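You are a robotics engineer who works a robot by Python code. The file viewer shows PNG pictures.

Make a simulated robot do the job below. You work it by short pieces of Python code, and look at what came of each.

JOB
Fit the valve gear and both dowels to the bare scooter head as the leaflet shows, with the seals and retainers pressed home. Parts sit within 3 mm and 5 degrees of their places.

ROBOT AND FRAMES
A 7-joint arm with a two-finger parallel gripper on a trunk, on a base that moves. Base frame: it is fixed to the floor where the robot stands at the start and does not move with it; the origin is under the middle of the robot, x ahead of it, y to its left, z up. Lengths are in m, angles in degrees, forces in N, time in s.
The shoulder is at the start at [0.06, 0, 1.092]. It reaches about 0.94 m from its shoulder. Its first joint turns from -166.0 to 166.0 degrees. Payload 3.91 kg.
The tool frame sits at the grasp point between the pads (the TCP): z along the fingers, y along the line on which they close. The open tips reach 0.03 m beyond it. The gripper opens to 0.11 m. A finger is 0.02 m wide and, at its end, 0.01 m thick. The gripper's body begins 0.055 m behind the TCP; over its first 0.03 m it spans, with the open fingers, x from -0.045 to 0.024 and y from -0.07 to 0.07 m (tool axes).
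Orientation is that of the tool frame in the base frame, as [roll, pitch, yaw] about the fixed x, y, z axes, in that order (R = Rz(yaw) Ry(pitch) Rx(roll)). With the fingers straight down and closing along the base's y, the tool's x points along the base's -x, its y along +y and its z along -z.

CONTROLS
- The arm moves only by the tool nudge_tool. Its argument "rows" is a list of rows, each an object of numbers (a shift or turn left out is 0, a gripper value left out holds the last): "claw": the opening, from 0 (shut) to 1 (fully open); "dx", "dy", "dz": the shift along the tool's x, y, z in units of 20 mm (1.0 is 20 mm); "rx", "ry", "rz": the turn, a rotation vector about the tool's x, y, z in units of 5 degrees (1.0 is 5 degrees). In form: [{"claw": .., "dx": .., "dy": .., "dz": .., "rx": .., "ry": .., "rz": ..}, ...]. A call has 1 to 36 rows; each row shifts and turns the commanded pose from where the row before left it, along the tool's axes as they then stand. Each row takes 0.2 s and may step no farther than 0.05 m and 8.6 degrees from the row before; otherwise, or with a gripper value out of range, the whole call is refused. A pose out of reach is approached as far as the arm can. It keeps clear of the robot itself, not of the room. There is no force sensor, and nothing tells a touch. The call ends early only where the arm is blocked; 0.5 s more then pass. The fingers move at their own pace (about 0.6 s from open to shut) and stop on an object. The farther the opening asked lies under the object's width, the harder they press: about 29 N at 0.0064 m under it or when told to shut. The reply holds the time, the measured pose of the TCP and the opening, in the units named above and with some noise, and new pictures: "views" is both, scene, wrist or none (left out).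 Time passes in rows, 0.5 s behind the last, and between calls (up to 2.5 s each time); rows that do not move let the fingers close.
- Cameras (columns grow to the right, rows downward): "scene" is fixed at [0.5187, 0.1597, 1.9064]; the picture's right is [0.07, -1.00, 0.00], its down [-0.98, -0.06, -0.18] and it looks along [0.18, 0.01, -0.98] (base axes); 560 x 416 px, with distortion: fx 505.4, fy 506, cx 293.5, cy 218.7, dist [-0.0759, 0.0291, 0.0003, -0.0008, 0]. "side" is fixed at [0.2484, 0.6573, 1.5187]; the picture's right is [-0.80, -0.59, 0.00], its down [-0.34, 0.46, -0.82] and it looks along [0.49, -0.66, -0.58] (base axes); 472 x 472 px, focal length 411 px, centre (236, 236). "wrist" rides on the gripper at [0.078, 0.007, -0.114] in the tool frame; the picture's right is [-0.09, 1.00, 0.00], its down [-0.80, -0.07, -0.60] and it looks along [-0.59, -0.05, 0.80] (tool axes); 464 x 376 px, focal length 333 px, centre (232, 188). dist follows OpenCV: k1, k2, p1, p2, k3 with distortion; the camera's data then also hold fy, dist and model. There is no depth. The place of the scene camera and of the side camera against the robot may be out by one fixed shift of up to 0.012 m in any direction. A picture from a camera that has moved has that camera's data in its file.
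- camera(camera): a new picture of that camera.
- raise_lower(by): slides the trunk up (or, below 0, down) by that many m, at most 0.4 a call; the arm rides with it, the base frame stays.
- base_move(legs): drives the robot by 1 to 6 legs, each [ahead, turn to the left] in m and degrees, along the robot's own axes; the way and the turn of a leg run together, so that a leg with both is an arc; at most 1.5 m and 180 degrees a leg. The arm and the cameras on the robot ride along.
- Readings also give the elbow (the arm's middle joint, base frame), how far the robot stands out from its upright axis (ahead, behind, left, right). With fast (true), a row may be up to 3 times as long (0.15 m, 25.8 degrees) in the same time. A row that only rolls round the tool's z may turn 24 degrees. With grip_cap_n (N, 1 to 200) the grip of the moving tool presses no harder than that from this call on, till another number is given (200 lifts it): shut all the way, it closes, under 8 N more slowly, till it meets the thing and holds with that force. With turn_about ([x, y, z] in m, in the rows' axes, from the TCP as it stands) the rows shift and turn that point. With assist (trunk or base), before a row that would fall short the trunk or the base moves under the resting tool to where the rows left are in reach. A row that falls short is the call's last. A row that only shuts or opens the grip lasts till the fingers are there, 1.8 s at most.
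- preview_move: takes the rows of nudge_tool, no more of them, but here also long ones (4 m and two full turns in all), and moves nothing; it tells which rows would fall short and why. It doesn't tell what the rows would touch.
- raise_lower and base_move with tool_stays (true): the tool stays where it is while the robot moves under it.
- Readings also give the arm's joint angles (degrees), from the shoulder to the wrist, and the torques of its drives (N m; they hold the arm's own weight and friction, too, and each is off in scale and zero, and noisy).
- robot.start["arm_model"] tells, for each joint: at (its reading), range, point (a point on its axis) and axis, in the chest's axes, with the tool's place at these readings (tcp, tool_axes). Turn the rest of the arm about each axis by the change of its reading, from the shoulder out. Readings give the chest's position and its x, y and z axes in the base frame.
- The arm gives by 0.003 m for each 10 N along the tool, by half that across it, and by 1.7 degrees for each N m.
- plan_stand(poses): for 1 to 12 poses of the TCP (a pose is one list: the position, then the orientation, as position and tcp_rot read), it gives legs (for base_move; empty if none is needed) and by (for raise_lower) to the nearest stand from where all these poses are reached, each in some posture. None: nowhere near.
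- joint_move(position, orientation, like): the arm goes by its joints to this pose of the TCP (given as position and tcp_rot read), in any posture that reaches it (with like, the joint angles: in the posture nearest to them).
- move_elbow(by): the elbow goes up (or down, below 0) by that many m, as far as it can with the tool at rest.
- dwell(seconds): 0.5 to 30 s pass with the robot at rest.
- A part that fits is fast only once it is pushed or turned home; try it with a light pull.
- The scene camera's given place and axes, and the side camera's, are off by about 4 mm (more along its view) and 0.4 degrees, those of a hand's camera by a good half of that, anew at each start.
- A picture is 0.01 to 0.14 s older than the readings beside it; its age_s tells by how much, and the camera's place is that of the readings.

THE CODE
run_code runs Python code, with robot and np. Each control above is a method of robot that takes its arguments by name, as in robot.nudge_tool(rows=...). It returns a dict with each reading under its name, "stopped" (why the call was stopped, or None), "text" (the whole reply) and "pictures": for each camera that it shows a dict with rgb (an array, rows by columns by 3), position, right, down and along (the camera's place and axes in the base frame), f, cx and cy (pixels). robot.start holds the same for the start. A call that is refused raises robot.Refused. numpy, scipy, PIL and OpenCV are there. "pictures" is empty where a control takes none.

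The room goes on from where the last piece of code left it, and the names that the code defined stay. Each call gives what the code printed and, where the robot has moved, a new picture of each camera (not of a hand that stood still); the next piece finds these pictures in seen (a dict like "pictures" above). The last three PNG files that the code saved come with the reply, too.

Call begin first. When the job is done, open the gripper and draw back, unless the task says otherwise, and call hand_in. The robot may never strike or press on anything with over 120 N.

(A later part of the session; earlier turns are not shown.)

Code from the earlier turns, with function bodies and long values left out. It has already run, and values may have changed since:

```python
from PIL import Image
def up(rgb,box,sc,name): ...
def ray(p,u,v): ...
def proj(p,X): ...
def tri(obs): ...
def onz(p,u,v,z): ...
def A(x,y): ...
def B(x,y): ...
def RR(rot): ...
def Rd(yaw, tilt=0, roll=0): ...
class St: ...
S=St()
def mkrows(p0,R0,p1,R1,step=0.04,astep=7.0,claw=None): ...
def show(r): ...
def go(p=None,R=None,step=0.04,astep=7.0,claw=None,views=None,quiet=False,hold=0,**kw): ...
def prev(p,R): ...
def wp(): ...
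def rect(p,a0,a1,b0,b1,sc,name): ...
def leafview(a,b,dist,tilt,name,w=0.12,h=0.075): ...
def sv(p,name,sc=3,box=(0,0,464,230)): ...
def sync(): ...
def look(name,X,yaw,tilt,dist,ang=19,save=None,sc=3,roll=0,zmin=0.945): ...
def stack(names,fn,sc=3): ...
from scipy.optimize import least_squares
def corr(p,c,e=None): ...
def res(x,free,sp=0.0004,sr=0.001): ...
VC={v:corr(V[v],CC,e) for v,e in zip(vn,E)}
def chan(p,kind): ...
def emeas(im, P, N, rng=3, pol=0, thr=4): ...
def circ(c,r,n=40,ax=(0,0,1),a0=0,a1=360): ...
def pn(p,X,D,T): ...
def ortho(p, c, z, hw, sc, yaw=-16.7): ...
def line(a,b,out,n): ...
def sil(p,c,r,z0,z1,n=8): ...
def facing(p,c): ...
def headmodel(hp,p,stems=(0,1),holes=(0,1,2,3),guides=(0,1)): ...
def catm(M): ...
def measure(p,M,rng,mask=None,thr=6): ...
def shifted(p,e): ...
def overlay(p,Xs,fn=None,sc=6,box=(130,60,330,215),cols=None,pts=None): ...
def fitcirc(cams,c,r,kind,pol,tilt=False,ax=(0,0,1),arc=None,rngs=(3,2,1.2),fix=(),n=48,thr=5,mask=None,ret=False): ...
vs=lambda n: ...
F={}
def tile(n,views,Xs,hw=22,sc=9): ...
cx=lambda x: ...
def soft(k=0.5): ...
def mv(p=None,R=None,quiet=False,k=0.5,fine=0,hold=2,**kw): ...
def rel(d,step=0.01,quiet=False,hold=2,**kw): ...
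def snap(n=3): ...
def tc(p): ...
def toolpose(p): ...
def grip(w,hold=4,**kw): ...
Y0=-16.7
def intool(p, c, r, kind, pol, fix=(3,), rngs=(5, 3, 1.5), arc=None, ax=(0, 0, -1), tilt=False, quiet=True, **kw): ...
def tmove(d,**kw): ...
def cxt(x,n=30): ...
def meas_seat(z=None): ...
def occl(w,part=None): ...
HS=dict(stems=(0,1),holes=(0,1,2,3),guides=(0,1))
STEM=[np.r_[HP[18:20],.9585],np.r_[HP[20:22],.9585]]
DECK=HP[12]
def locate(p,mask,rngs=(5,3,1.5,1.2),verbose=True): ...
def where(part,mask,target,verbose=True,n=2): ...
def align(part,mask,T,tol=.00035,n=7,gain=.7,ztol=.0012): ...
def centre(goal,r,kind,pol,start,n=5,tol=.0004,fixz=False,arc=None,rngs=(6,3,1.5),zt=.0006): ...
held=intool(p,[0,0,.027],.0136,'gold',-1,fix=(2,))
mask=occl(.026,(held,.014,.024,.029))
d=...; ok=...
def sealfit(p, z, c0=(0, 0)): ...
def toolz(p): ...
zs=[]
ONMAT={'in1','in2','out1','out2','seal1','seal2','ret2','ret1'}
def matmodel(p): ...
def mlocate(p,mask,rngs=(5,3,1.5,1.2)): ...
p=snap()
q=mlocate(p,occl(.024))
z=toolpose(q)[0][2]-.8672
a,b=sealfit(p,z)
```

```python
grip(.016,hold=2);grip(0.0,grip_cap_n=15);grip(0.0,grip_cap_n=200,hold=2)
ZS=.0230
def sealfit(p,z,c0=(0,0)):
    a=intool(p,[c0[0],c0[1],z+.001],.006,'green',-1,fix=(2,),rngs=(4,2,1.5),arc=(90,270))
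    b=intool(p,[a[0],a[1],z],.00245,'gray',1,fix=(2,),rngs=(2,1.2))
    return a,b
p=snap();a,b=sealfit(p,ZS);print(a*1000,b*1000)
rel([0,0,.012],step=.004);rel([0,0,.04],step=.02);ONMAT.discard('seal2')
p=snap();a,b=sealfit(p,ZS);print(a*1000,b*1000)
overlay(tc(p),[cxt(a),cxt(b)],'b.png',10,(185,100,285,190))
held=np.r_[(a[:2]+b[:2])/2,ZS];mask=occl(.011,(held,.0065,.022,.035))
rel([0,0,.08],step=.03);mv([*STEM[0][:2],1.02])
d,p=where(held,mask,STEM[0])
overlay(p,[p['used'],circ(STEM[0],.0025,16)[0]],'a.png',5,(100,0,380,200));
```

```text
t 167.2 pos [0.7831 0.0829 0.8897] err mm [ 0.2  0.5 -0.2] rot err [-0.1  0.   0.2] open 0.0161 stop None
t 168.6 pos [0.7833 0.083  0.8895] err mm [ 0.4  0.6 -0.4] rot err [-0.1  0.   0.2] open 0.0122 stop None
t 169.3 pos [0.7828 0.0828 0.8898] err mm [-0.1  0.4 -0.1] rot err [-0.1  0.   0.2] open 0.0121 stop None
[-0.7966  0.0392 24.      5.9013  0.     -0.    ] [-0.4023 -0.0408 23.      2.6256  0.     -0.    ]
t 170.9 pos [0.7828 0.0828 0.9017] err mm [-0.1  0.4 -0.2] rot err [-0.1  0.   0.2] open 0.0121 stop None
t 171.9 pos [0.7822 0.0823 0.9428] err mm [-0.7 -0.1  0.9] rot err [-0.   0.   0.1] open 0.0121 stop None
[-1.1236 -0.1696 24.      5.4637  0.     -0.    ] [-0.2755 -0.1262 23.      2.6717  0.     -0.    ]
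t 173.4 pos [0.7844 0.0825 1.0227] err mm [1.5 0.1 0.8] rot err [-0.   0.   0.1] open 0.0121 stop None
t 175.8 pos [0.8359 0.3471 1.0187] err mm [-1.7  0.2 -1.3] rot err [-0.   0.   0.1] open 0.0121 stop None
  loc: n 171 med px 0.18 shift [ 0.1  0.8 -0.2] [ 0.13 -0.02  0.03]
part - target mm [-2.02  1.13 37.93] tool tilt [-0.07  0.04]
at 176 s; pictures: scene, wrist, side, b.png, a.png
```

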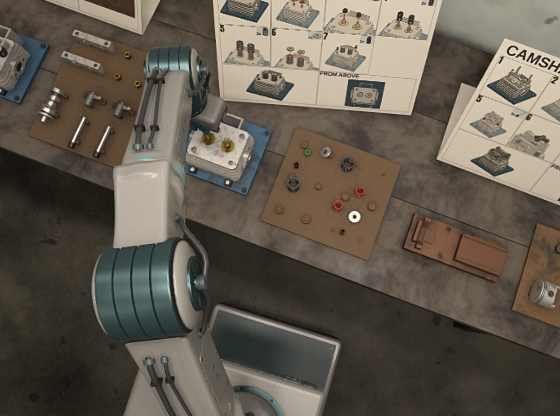

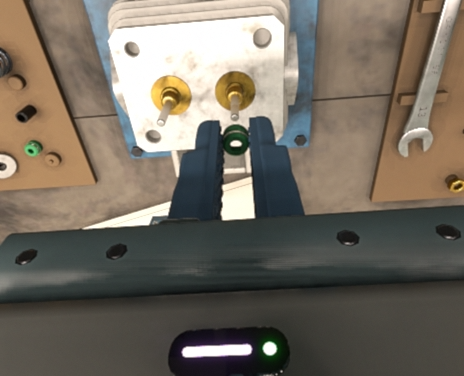

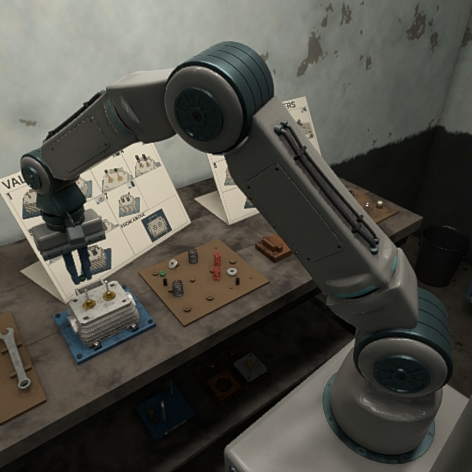

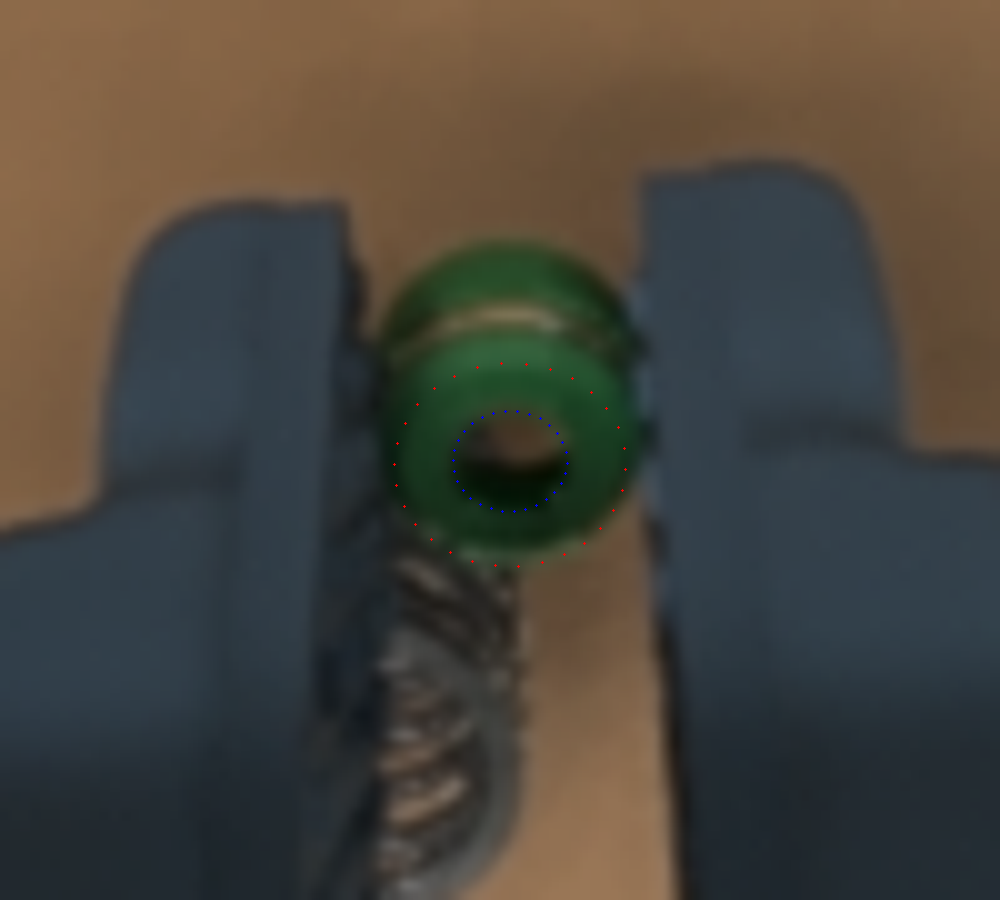

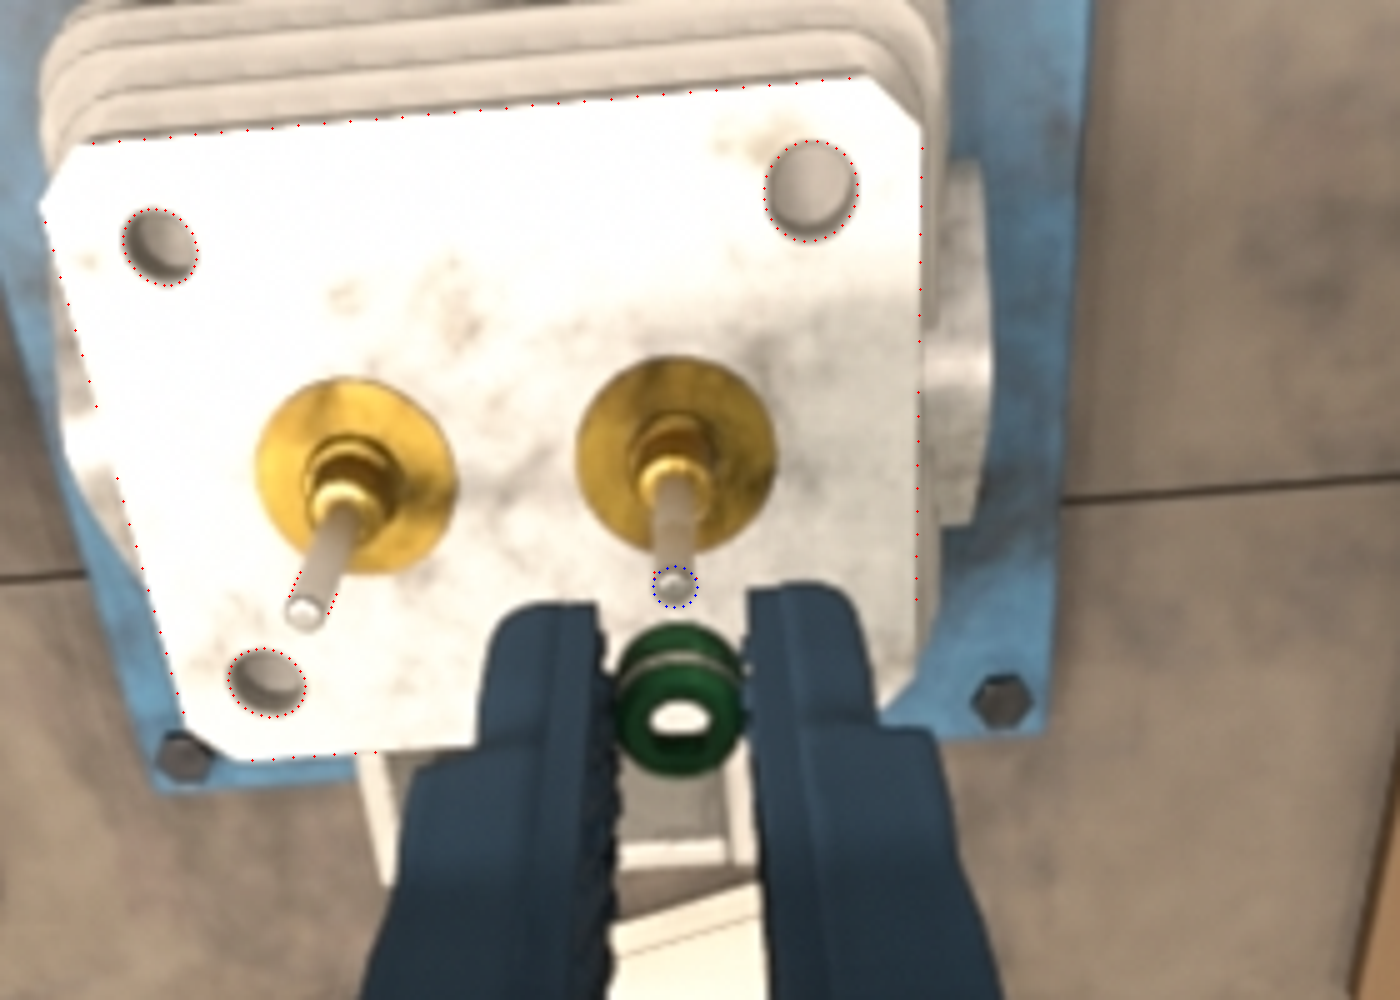

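```python
a=intool(p,[-.0003,0,ZS+.001],.0061,'gray',1,fix=(2,3),rngs=(3,1.5),arc=(120,240));print(a*1000)
a=intool(p,[-.0003,0,ZS+.0103],.0061,'gray',1,fix=(2,3),rngs=(3,1.5),arc=(-60,60));print(a*1000)
held=np.array([-.0003,-.0001,ZS])
rel([-d[0],-d[1],-d[2]+.015],step=.008)
d,p=align(held,mask,STEM[0]+[0,0,.0135],tol=.0006)
rel([-d[0]*.5,-d[1]*.5,-.007],step=.003)
d,p=align(held,mask,STEM[0]+[0,0,.006],tol=.0003)
overlay(p,[circ(STEM[0],.0025,16)[0]],'a.png',10,(185,100,285,190));
```

```text
[ 0.0486 -0.09   24.      6.1     0.     -0.    ]
[-0.189  -0.1359 33.3     6.1     0.     -0.    ]
t 177.4 pos [0.8383 0.3454 0.9979] err mm [-1.4 -0.3  0.8] rot err [-0.   0.   0.1] open 0.0121 stop None
part - target mm [ 1.24 -0.03  2.02] tool tilt [-0.02 -0.1 ]
part - target mm [ 0.26 -0.03  1.07] tool tilt [-0.01 -0.06]
t 180.2 pos [0.8385 0.3472 0.9893] err mm [-0.2  1.4  0.6] rot err [-0.1  0.1  0.2] open 0.0121 stop None
part - target mm [0.61 0.35 0.91] tool tilt [-0.03 -0.08]
part - target mm [0.63 0.3  0.87] tool tilt [-0.03 -0.07]
part - target mm [ 0.85 -0.5  -0.3 ] tool tilt [-0.07 -0.09]
part - target mm [-0.12 -0.39 -0.39] tool tilt [ 0.01 -0.12]
part - target mm [0.02 0.66 0.52] tool tilt [-0.07 -0.02]
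part - target mm [ 0.21 -0.24  0.28] tool tilt [-0.07 -0.06]
part - target mm [-0.72 -0.12  0.11] tool tilt [ 0.02 -0.09]
at 188 s; pictures: scene, wrist, side, a.png
```

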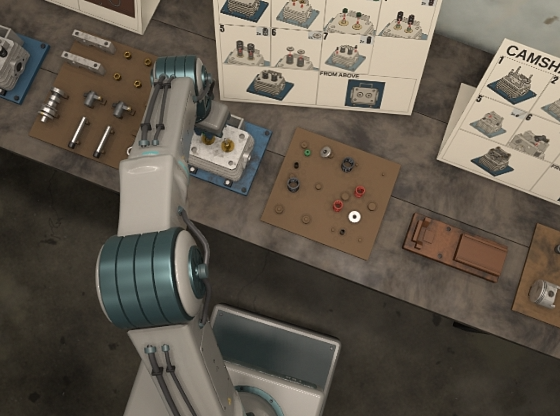

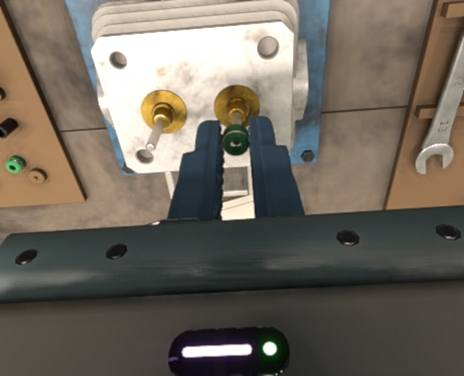

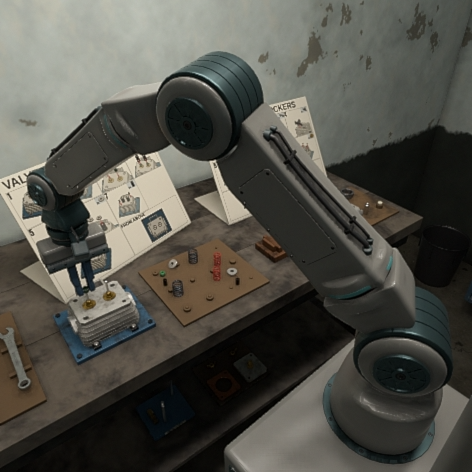

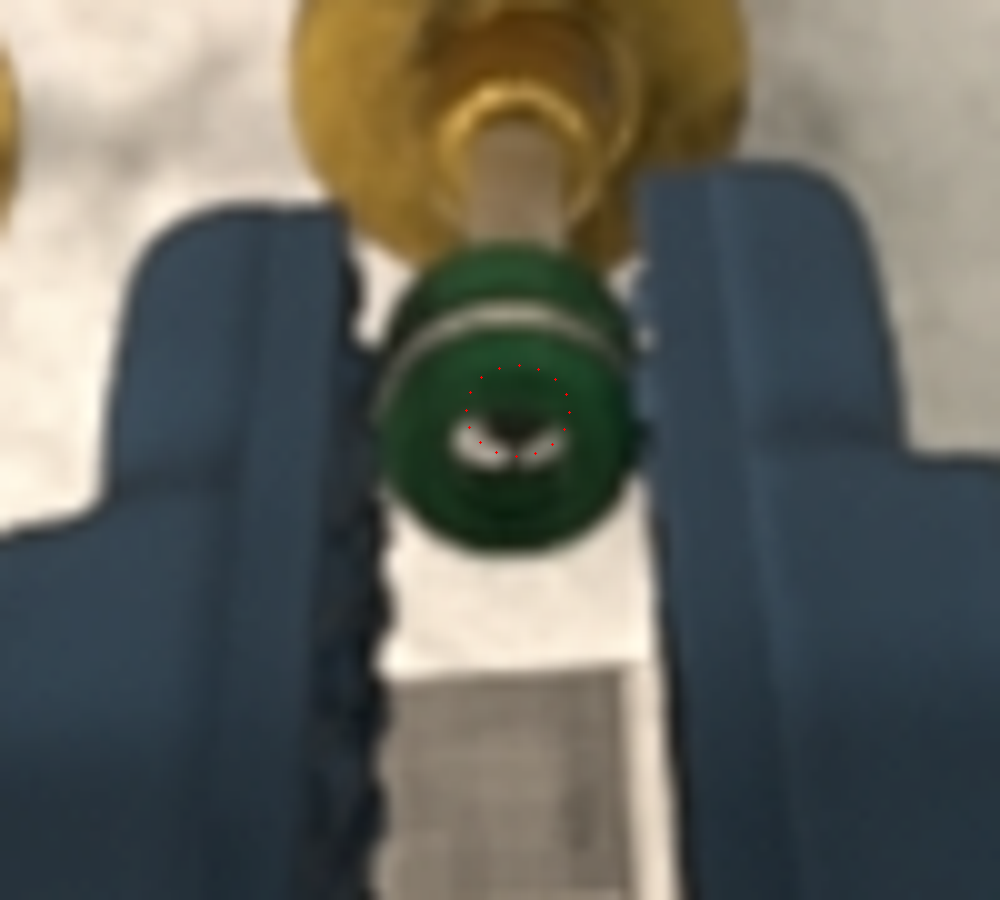

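```python
def descend(part,mask,T,steps,dz,gain=.5,lagmax=.0025,check=None):
    global d,p
    z0=d[2];c=0
    for i in range(steps):
        rel([-d[0]*gain,-d[1]*gain,-dz],quiet=True,step=.003);c+=dz
        d,p=where(part,mask,T,verbose=False)
        lag=d[2]-(z0-c);print('     lag mm',round(lag*1000,1),S.last['joint torques'],S.last['opening'])
        if check and not check(p):print('check failed');return False
        if lag>lagmax:return False
    return True
ref=p
d,p=where(held,mask,STEM[0],verbose=False)
descend(held,mask,STEM[0],6,.0015)
overlay(p,[circ(STEM[0],.0025,16)[0]],'a.png',10,(185,100,285,190));
```

```text
part - target mm [-0.76 -0.1   6.17] tool tilt [ 0.01 -0.1 ]
part - target mm [-0.57  0.88  4.79] tool tilt [ 0.   -0.05]
     lag mm 0.1 [0.27, -19.59, -0.18, -7.53, 0.08, 0.16, 0.08] 0.0121
part - target mm [-0.4   0.08  2.58] tool tilt [-0.01 -0.07]
     lag mm -0.6 [0.08, -19.63, -0.61, -7.73, -0.05, 0.07, 0.05] 0.0121
part - target mm [-0.1   0.36  1.17] tool tilt [ 0.05 -0.11]
     lag mm -0.5 [0.41, -19.66, -0.54, -7.09, 0.02, 0.08, 0.07] 0.0121
part - target mm [ 0.01 -0.35 -0.96] tool tilt [-0.07 -0.06]
     lag mm -1.1 [0.21, -19.25, -1.08, -7.62, -0.15, 0.08, 0.0] 0.0121
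part - target mm [ 0.07 -0.24 -2.09] tool tilt [-0.06 -0.07]
     lag mm -0.8 [0.09, -19.24, -0.79, -7.63, -0.01, 0.06, 0.08] 0.0121
part - target mm [-0.46  0.01 -3.8 ] tool tilt [-0.01 -0.08]
     lag mm -1.0 [0.19, -19.52, 0.08, -7.46, -0.04, 0.09, 0.14] 0.0121
at 196 s; pictures: scene, wrist, side, a.png
```

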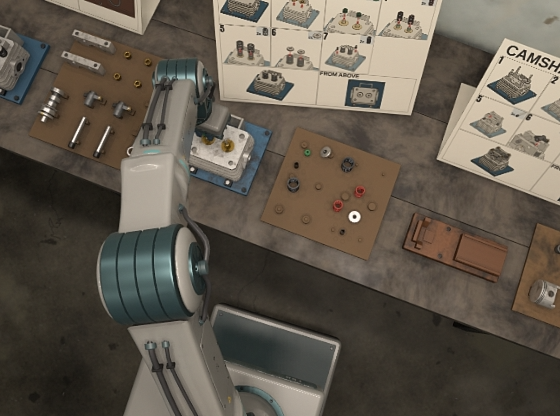

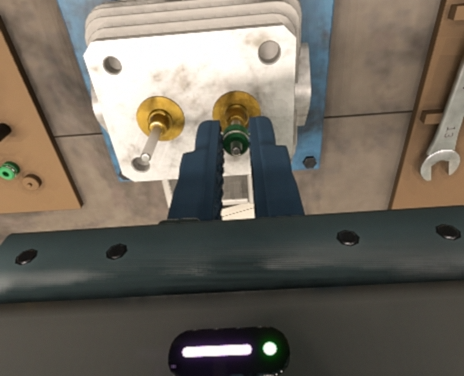

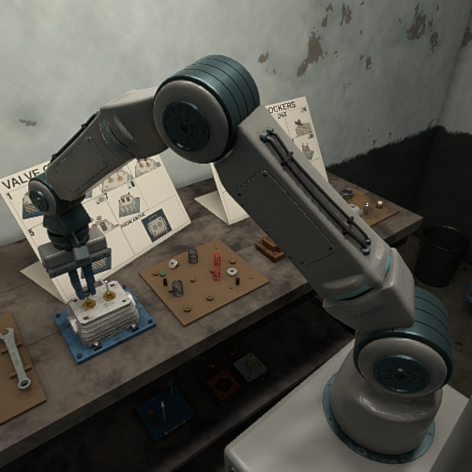

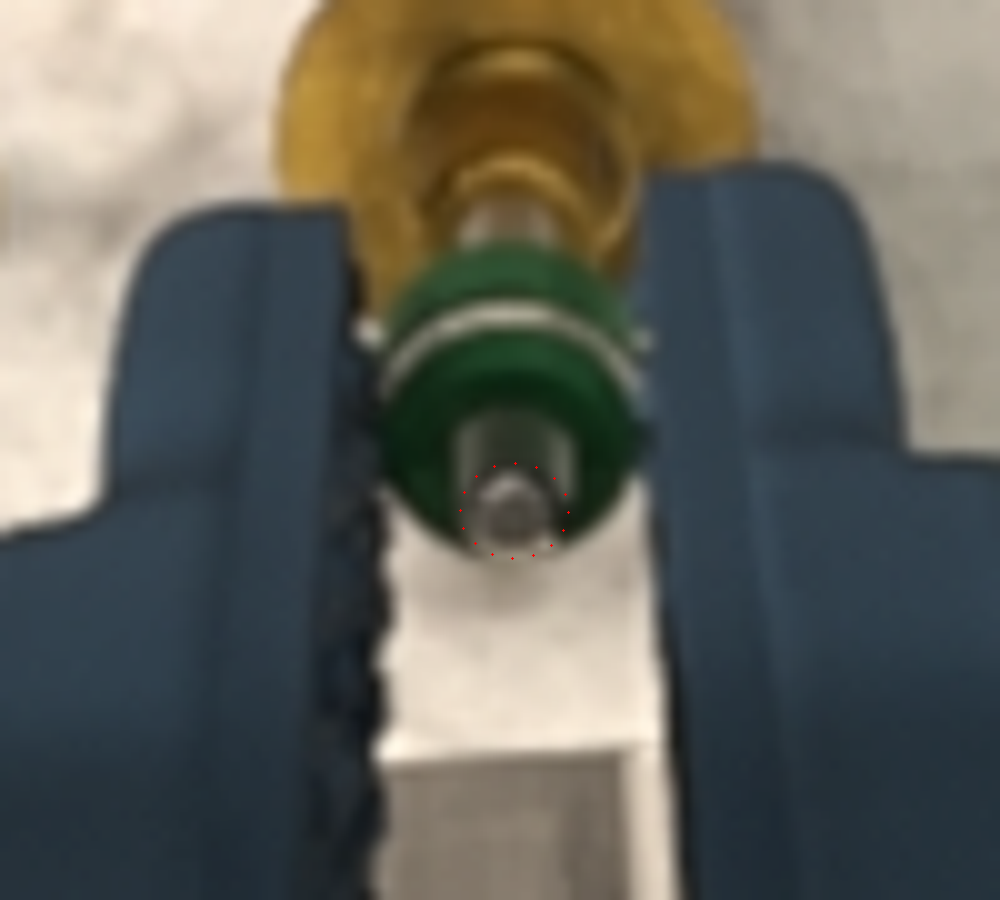

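```python
gt=fitcirc([shifted(VC[v],np.zeros(6)) for v in ('h1','h3','h4','h5')],np.r_[STEM[0][:2],DECK+.011],.0047,'gold',-1,arc=(100,140),fix=(0,1,3),rngs=(3,2))
descend(held,mask,STEM[0],4,.003,gain=.3)
descend(held,mask,STEM[0],10,.0015,gain=.2,lagmax=.003)
overlay(tc(p),[circ(held,.0028,16)[0]],'a.png',10,(185,100,285,190));
```

```text
c [837.63 346.85 929.87] r 4.7 tilt [0. 0.] med px 0.27 192
part - target mm [-0.18  0.4  -6.69] tool tilt [-0.01 -0.22]
     lag mm 0.1 [0.25, -20.17, -0.82, -7.03, 0.01, 0.05, 0.02] 0.0121
part - target mm [  0.06   0.18 -10.06] tool tilt [-0.02 -0.06]
     lag mm -0.3 [-0.19, -19.79, -0.38, -7.09, -0.05, 0.08, 0.1] 0.0121
part - target mm [  0.15   0.31 -12.65] tool tilt [-0.08 -0.11]
     lag mm 0.2 [-0.09, -20.15, -0.39, -7.6, -0.01, 0.03, 0.05] 0.0121
part - target mm [  0.15   0.36 -16.27] tool tilt [-0.09 -0.12]
     lag mm -0.5 [-0.13, -19.77, -0.88, -8.03, 0.04, 0.01, 0.11] 0.0121
part - target mm [  0.25   0.18 -17.81] tool tilt [-0.05 -0.07]
     lag mm -0.0 [-0.17, -19.68, -0.75, -7.41, 0.05, 0.03, 0.06] 0.0121
part - target mm [  0.18  -0.17 -18.85] tool tilt [-0.05 -0.05]
     lag mm 0.4 [-0.15, -19.47, -0.82, -7.33, -0.1, 0.02, 0.09] 0.0121
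part - target mm [  0.21   0.04 -20.32] tool tilt [-0.09 -0.12]
     lag mm 0.4 [-0.21, -19.79, -0.69, -7.71, -0.05, 0.06, 0.15] 0.0121
part - target mm [  0.12  -0.4  -21.53] tool tilt [-0.11  0.08]
     lag mm 0.7 [1.37, -19.38, -1.83, -6.88, -0.4, -0.14, 0.13] 0.0121
part - target mm [  0.1   -0.46 -22.48] tool tilt [-0.05  0.06]
     lag mm 1.3 [1.64, -19.05, -1.65, -7.25, -0.46, -0.1, 0.08] 0.0121
part - target mm [ -0.09   0.   -23.15] tool tilt [0.   0.08]
     lag mm 2.1 [2.26, -17.81, -2.08, -6.97, -0.57, 0.03, 0.14] 0.0121
part - target mm [ -0.01  -0.01 -23.33] tool tilt [0.05 0.08]
     lag mm 3.4 [1.82, -17.64, -1.76, -6.8, -0.57, -0.22, 0.06] 0.0121
at 211 s; pictures: scene, wrist, side, a.png
```

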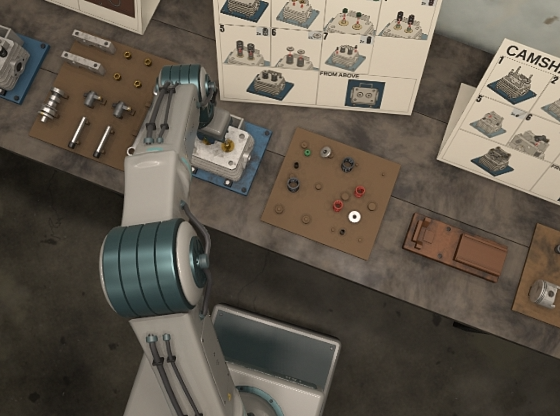

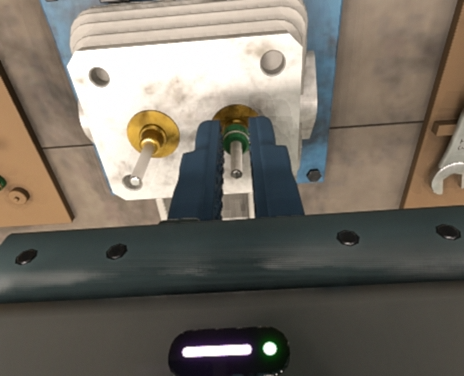

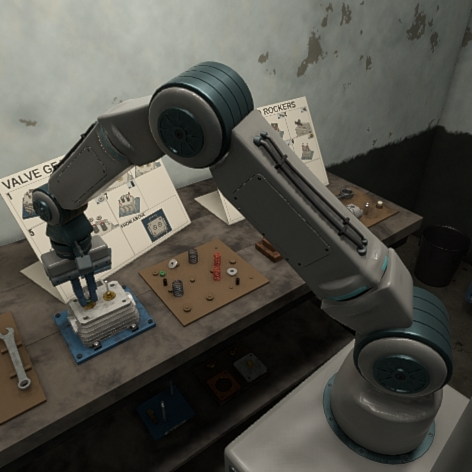

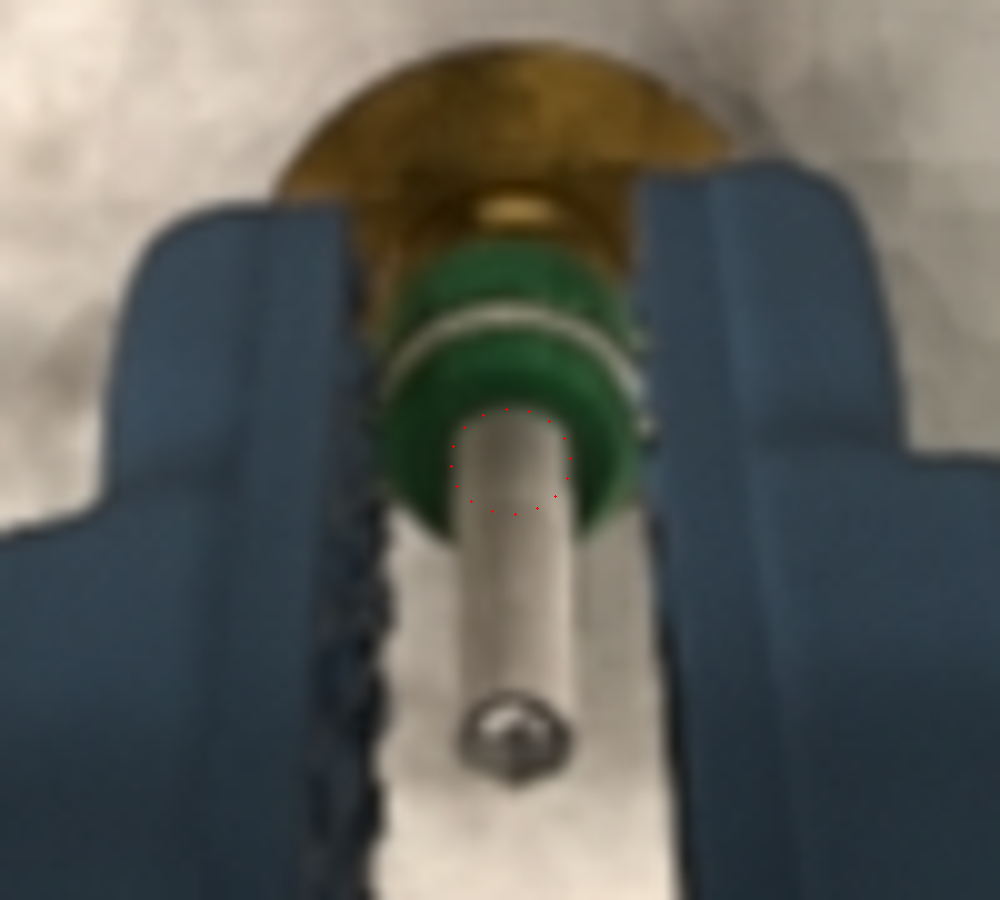

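```python
descend(held,mask,STEM[0],7,.0015,gain=0,lagmax=.007)
print(S.p,toolpose(p)[0])
overlay(tc(p),[circ(held,.0028,16)[0]],'a.png',10,(185,100,285,190));
```

```text
part - target mm [ -0.07   0.03 -23.36] tool tilt [0.09 0.12]
     lag mm 1.5 [1.54, -15.54, -1.98, -4.98, -0.47, -0.27, 0.05] 0.0121
part - target mm [ -0.17   0.04 -23.21] tool tilt [0.14 0.12]
     lag mm 3.1 [1.67, -13.63, -1.37, -4.03, -0.43, -0.38, 0.05] 0.0121
part - target mm [ -0.15   0.04 -23.25] tool tilt [0.22 0.14]
     lag mm 4.6 [1.75, -12.61, -1.7, -3.51, -0.44, -0.35, 0.08] 0.0121
part - target mm [ -0.2    0.04 -23.33] tool tilt [0.25 0.14]
     lag mm 6.0 [1.35, -10.13, -1.47, -2.82, -0.49, -0.45, 0.11] 0.0121
part - target mm [ -0.19   0.05 -23.51] tool tilt [0.32 0.15]
     lag mm 7.3 [1.6, -9.33, -1.52, -2.36, -0.48, -0.49, 0.05] 0.0121
[0.8379 0.3451 0.948 ] [0.8371 0.347  0.958 ]
at 217 s; pictures: scene, wrist, side, a.png
```

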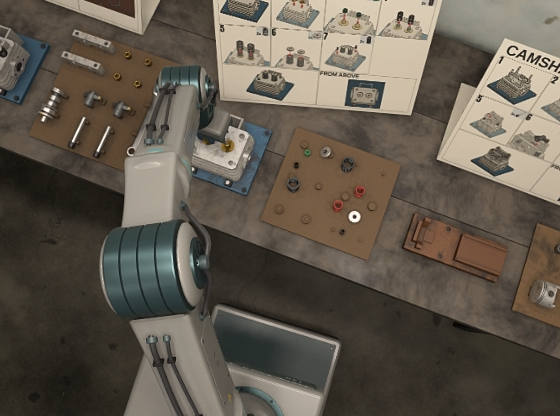

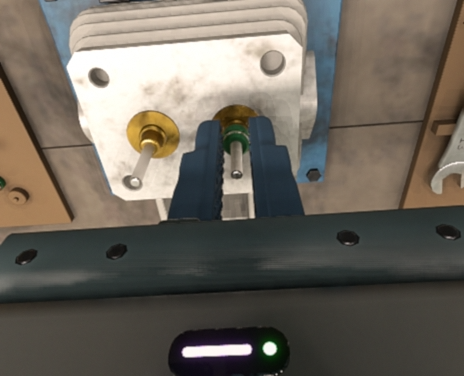

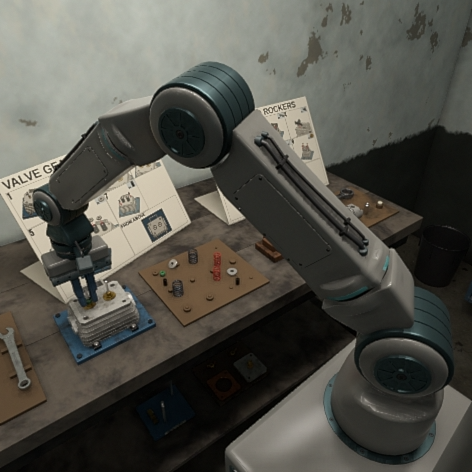

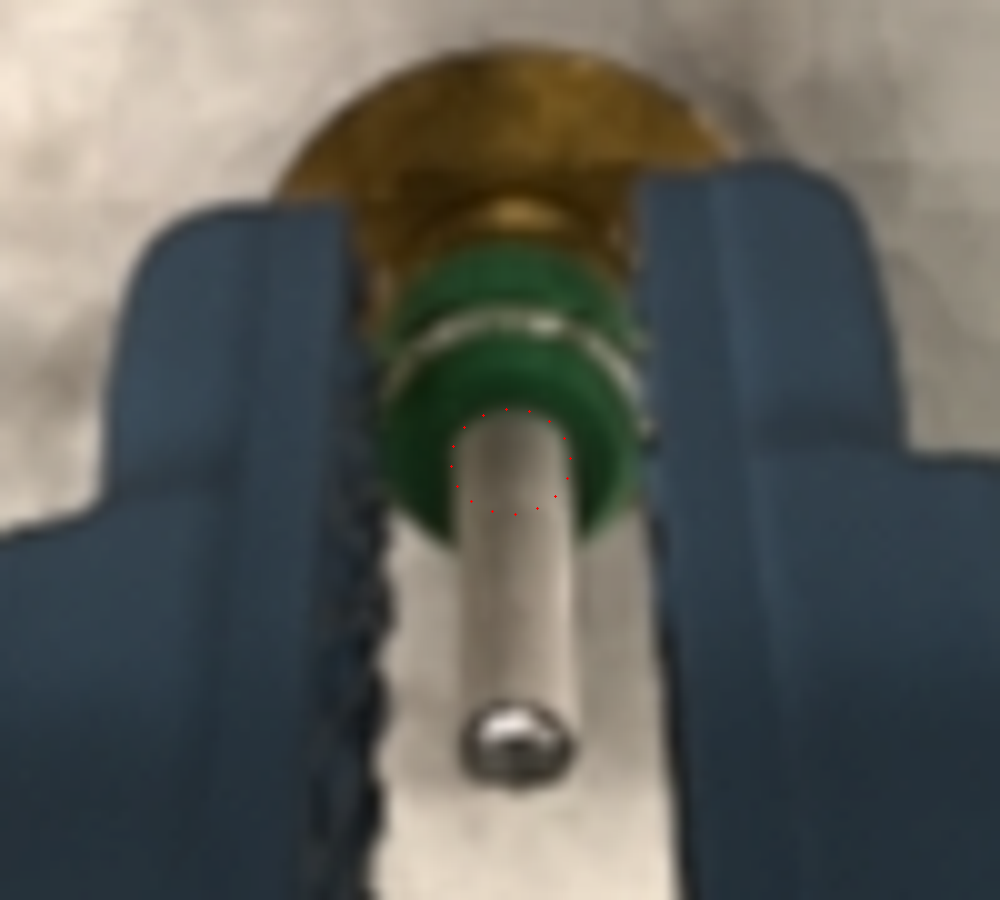

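```python
def sealnear(p):
    a=intool(p,[-.0003,0,ZS+.0103],.0061,'green',-1,fix=(1,2,3),rngs=(4,1.5),arc=(-50,50));return a[0]
s0=sealnear(ref);print(s0)
def chk(p):
    s=sealnear(p);print('     seal slip (x mm)',round((s-s0)*1000,2));return abs(s-s0)<.0012
descend(held,mask,STEM[0],7,.0015,gain=0,lagmax=.02,check=chk)
print(S.p,toolpose(p)[0])
overlay(tc(p),[circ(held,.0028,16)[0]],'a.png',10,(185,100,285,190));
```

```text
-0.0002528364778031311
part - target mm [ -0.03  -0.03 -24.29] tool tilt [0.39 0.2 ]
     lag mm 0.7 [1.68, -8.08, -0.86, -1.59, -0.45, -0.54, 0.03] 0.0121
     seal slip (x mm) -0.27
part - target mm [  0.16  -0.05 -25.14] tool tilt [0.33 0.15]
     lag mm 1.4 [1.56, -8.15, -1.32, -1.19, -0.4, -0.49, 0.07] 0.0121
     seal slip (x mm) -0.47
part - target mm [  0.37  -0.13 -26.92] tool tilt [0.36 0.13]
     lag mm 1.1 [1.46, -8.33, -1.16, -1.02, -0.42, -0.47, 0.12] 0.0121
     seal slip (x mm) -1.23
check failed
[0.8379 0.3451 0.9435] [0.8376 0.3468 0.9546]
at 220 s; pictures: scene, wrist, side, a.png
```

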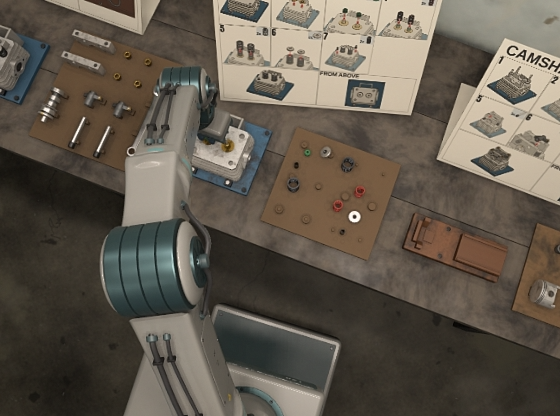

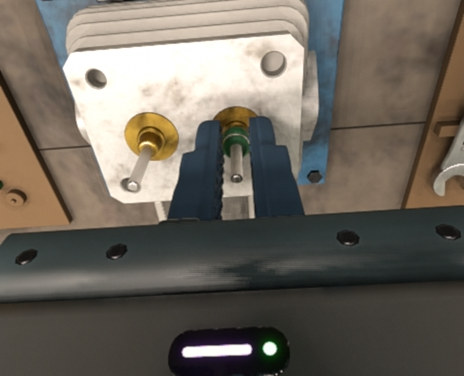

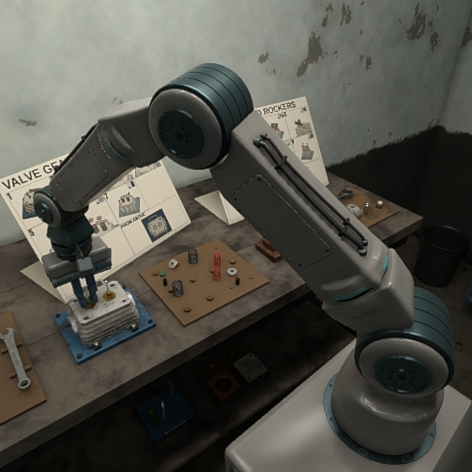

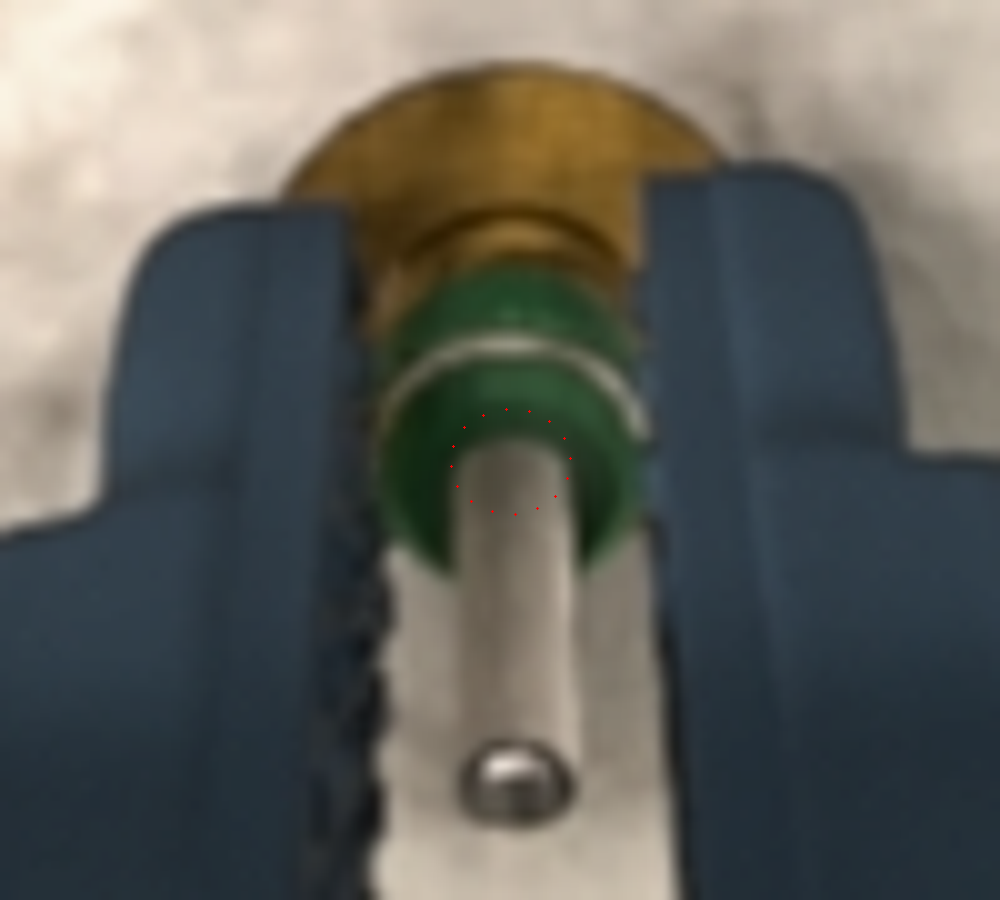

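```python
t=toolpose(p)[0];rel([0,0,t[2]-S.p[2]],step=.003)
d,p=where(held,mask,STEM[0]);print(S.last['joint torques'])
grip(.020);grip(0.0,grip_cap_n=8,hold=6)
def sealz(p,i):
    # height of the seal's top from the near edge of its skirt, taken on the stem's axis
    x=fitcirc([p],np.r_[STEM[i][:2],.9245],.0061,'green',-1,arc=(-50,50),fix=(0,1,3),rngs=(4,1.5),ret=True);return x[2]+.0103
ims=[]
for k in range(4):
    d,p=where(held,mask,STEM[0],verbose=False);print('   seal top',round(sealz(p,0),5),S.last['joint torques'],S.last['opening'])
    ims.append(overlay(tc(p),[circ(held,.0028,16)[0]],None,7,(200,100,270,190)))
    if k<3:rel([0,0,.002],quiet=True)
Image.fromarray(np.hstack([ims[0],ims[-1]])).save('a.png')
```

```text
t 221.5 pos [0.8376 0.3461 0.9568] err mm [-0.3  1.   2.2] rot err [-0.1 -0.2  0.1] open 0.0121 stop None
  loc: n 174 med px 0.19 shift [-0.5  1.4 -0.4] [ 0.04 -0.03  0.02]
part - target mm [  0.47  -0.21 -26.95] tool tilt [ 0.17 -0.02]
[1.28, -18.37, -1.93, -5.73, -0.51, 0.38, 0.01]
t 223.4 pos [0.8378 0.3451 0.9548] err mm [-0.1 -0.   0.2] rot err [-0.2 -0.2  0.1] open 0.0202 stop None
t 225.6 pos [0.8379 0.3466 0.9548] err mm [-0.   1.5  0.2] rot err [-0.  -0.1  0.2] open 0.0127 stop None
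part - target mm [  0.33  -0.14 -27.25] tool tilt [0.15 0.13]
   seal top 0.93472 [1.85, -19.58, -2.0, -6.81, -0.56, 0.12, 0.03] 0.0127
part - target mm [  0.39  -0.16 -27.09] tool tilt [0.07 0.04]
   seal top 0.93478 [1.69, -21.45, -2.16, -7.98, -0.5, 0.12, 0.12] 0.0127
part - target mm [  0.79  -0.26 -24.65] tool tilt [0.12 0.01]
   seal top 0.9346 [1.23, -21.96, -2.26, -8.06, -0.45, 0.22, 0.07] 0.0127
part - target mm [  0.72  -0.28 -23.11] tool tilt [0.16 0.07]
   seal top 0.93463 [1.76, -21.44, -2.11, -7.51, -0.53, 0.42, 0.04] 0.0127
at 230 s; pictures: scene, wrist, side, a.png
```

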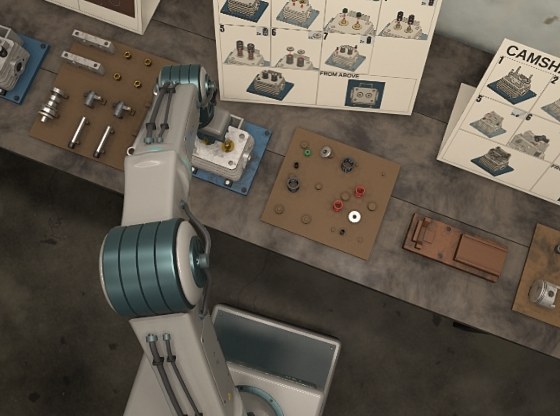

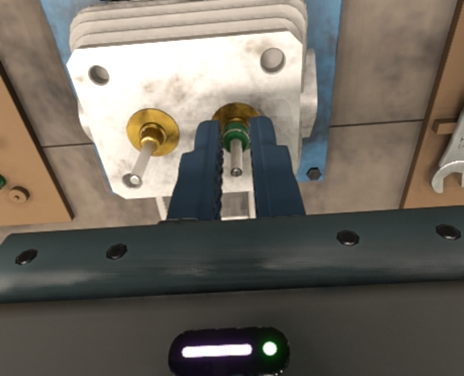

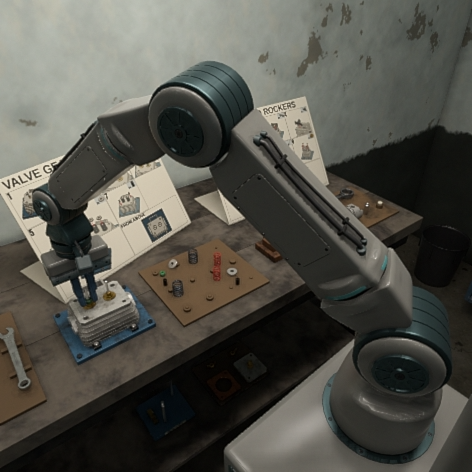

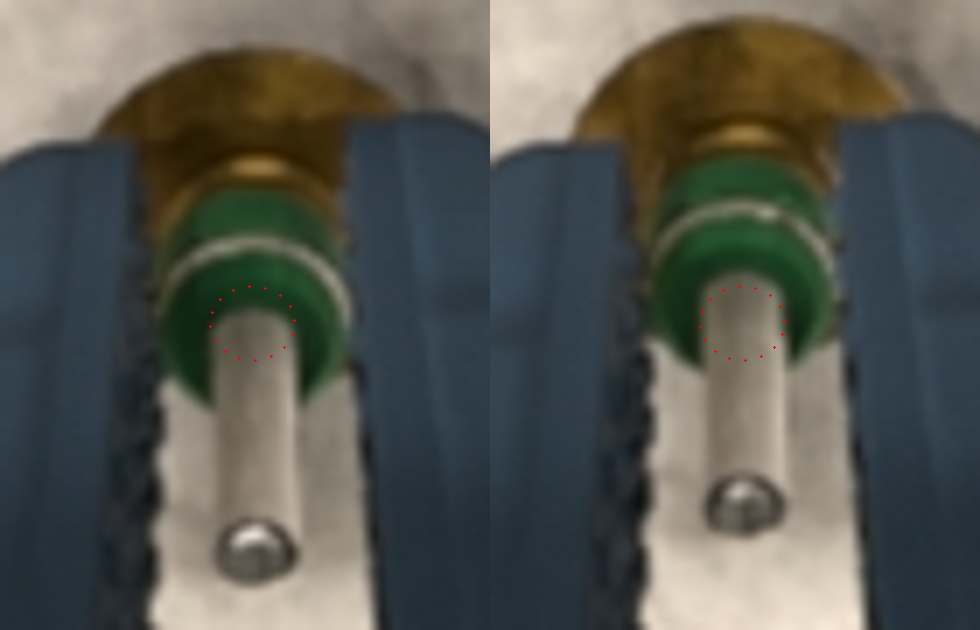

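```python
TIP=np.array([0,0,.030])
grip(.020,grip_cap_n=200);rel([0,0,.012],step=.004)
m7=occl(.007,((0,0),.007,0,.04))
grip(.010)
d,p=align(TIP,m7,np.r_[STEM[0][:2],.9347+.005],tol=.0005,n=4)
grip(.007)
d,p=where(TIP,m7,np.r_[STEM[0][:2],.9347]);print(sealz(p,0))
descend(TIP,m7,np.r_[STEM[0][:2],.9347],5,.0015,gain=.3,lagmax=.003)
overlay(tc(p),[],'a.png',10,(185,100,285,190));
```

```text
t 231.1 pos [0.8362 0.3447 0.961 ] err mm [-1.7 -0.4  0.4] rot err [-0.  -0.1  0.1] open 0.0199 stop None
t 232.2 pos [0.8374 0.3448 0.9732] err mm [-0.5 -0.3  0.6] rot err [-0.  -0.1  0.1] open 0.0199 stop None
t 233.6 pos [0.8375 0.3449 0.9731] err mm [-0.4 -0.2  0.5] rot err [-0.  -0.1  0.1] open 0.0095 stop None
part - target mm [ 0.12 -0.96  2.29] tool tilt [ 0.19 -0.01]
part - target mm [-0.85  0.13  1.07] tool tilt [0.19 0.02]
part - target mm [ 0.25  0.31 -0.04] tool tilt [0.13 0.06]
t 237.7 pos [0.8384 0.3465 0.9703] err mm [-0.   0.8  0.1] rot err [-0.  -0.1  0.1] open 0.0068 stop None
  loc: n 174 med px 0.2 shift [ 1.3  0.3 -1.1] [ 0.02 -0.03 -0.08]
part - target mm [0.37 0.5  4.81] tool tilt [0.14 0.05]
0.9346700098334972
part - target mm [-0.45 -0.41  3.61] tool tilt [ 0.18 -0.01]
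     lag mm 0.3 [0.44, -19.45, -0.63, -7.36, -0.09, 0.08, 0.08] 0.0068
part - target mm [ 0.52 -0.17  2.72] tool tilt [ 0.12 -0.01]
     lag mm 0.9 [0.42, -19.98, -1.09, -7.24, -0.04, 0.03, 0.02] 0.0068
part - target mm [ 0.53 -0.14  2.7 ] tool tilt [ 0.18 -0.01]
     lag mm 2.4 [0.07, -17.46, -0.85, -6.3, 0.02, -0.05, 0.09] 0.0068
part - target mm [ 0.55 -0.15  2.68] tool tilt [ 0.2  -0.01]
     lag mm 3.9 [-0.12, -16.39, -0.29, -5.95, 0.02, -0.08, 0.09] 0.0068
at 243 s; pictures: scene, wrist, side, a.png
```

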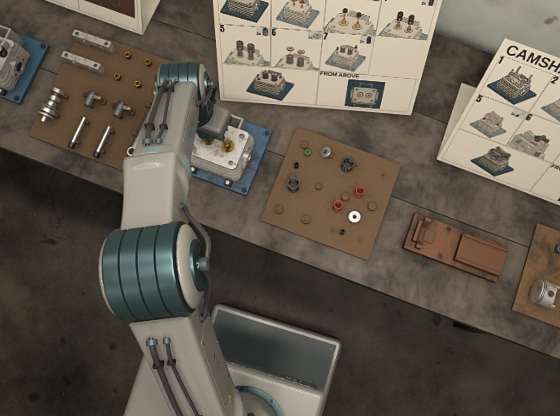

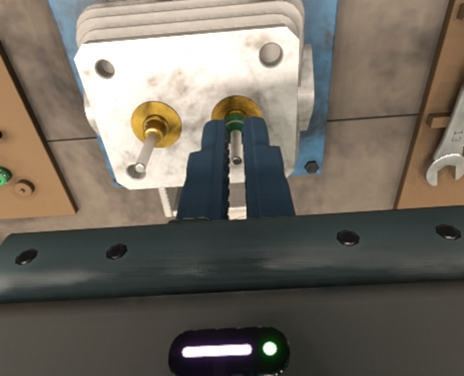

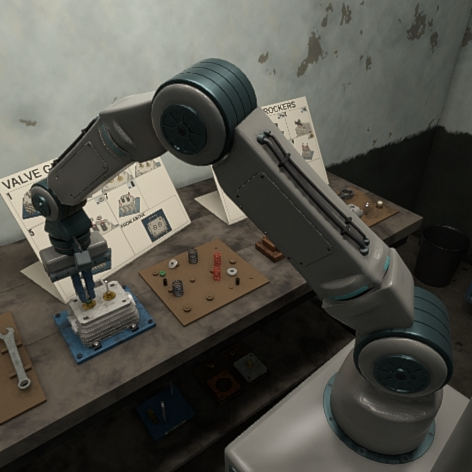

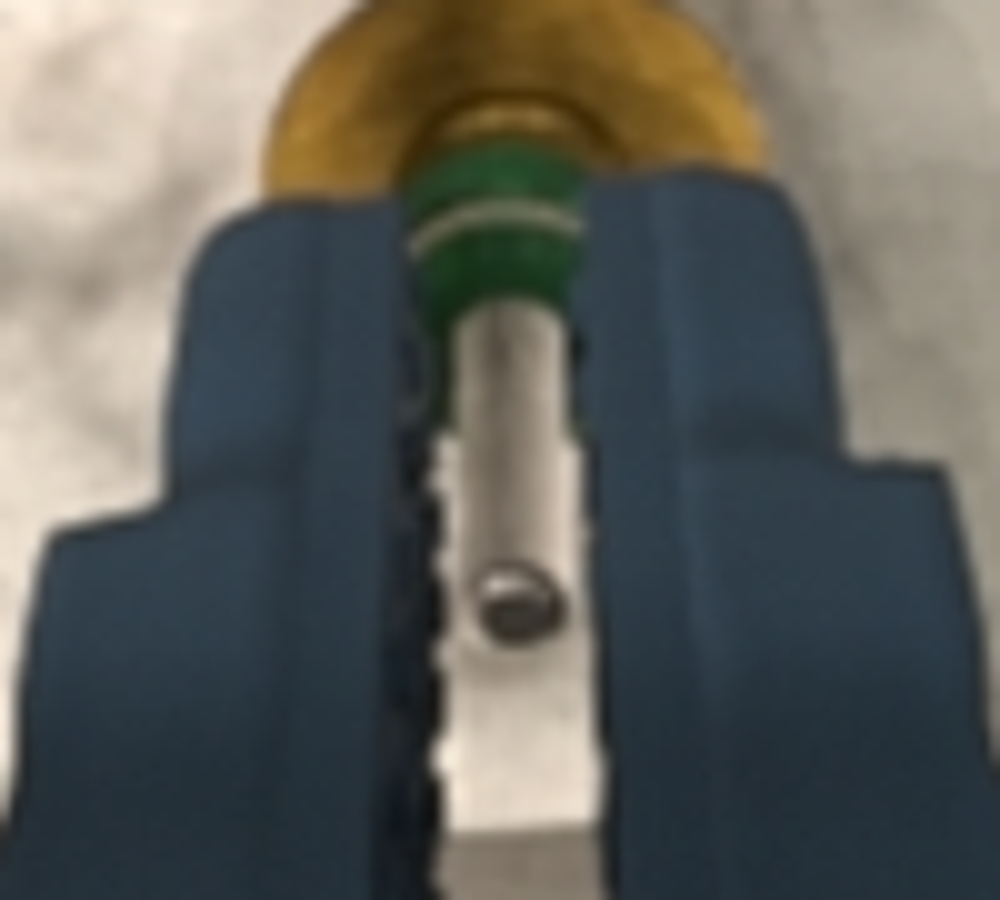

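```python
def chk(p): print('     seal top',round(sealz(p,0),5));return S.last['joint torques'][1]<2.5
descend(TIP,m7,np.r_[STEM[0][:2],.9347],6,.003,gain=0,lagmax=.03,check=chk)
overlay(tc(p),[],'a.png',10,(185,100,285,190))
t=toolpose(p)[0];rel([0,0,t[2]-S.p[2]+.003],step=.004)
grip(.016);rel([0,0,.055],step=.015)
p=locate(snap(),occl(.016));print(sealz(p,0))
overlay(p,[p['used']],'b.png',5,(100,0,380,200));
```

```text
part - target mm [ 0.53 -0.15  2.69] tool tilt [0.36 0.04]
     lag mm 3.0 [-0.17, -13.35, -0.54, -4.52, 0.01, -0.25, 0.06] 0.0068
     seal top 0.93465
part - target mm [ 0.55 -0.17  2.62] tool tilt [0.45 0.08]
     lag mm 5.9 [0.57, -9.91, -0.02, -2.41, 0.05, -0.37, 0.13] 0.0068
     seal top 0.93465
part - target mm [ 0.57 -0.19  2.58] tool tilt [0.54 0.13]
     lag mm 8.9 [0.18, -6.89, 0.36, -0.73, 0.06, -0.43, 0.04] 0.0068
     seal top 0.93472
part - target mm [ 0.55 -0.18  2.54] tool tilt [0.64 0.14]
     lag mm 11.9 [-0.21, -3.72, 0.3, 0.85, 0.06, -0.59, 0.09] 0.0068
     seal top 0.93461
part - target mm [ 0.52 -0.19  2.48] tool tilt [0.98 0.15]
     lag mm 14.8 [0.25, -0.34, 0.98, 2.91, 0.07, -0.32, 0.09] 0.0068
     seal top 0.93462
part - target mm [ 0.51 -0.18  2.49] tool tilt [1.08 0.17]
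     lag mm 17.8 [-0.31, 2.27, 0.91, 4.45, 0.04, -0.3, 0.05] 0.0068
     seal top 0.93469
t 252.1 pos [0.8365 0.3472 0.9701] err mm [-1.7  1.4 -0.1] rot err [-0.1 -0.2  0.1] open 0.0068 stop None
t 253.5 pos [0.8367 0.3475 0.9703] err mm [-1.5  1.7  0.1] rot err [-0.1 -0.2  0.1] open 0.0159 stop None
t 254.9 pos [0.838  0.3449 1.0255] err mm [-0.2 -0.9  0.3] rot err [-0.1 -0.2  0.1] open 0.0159 stop None
  loc: n 169 med px 0.17 shift [-0.4 -0.4  0.6] [ 0.03 -0.01 -0.03]
0.9344214403107443
at 255 s; pictures: scene, wrist, side, a.png, b.png
```

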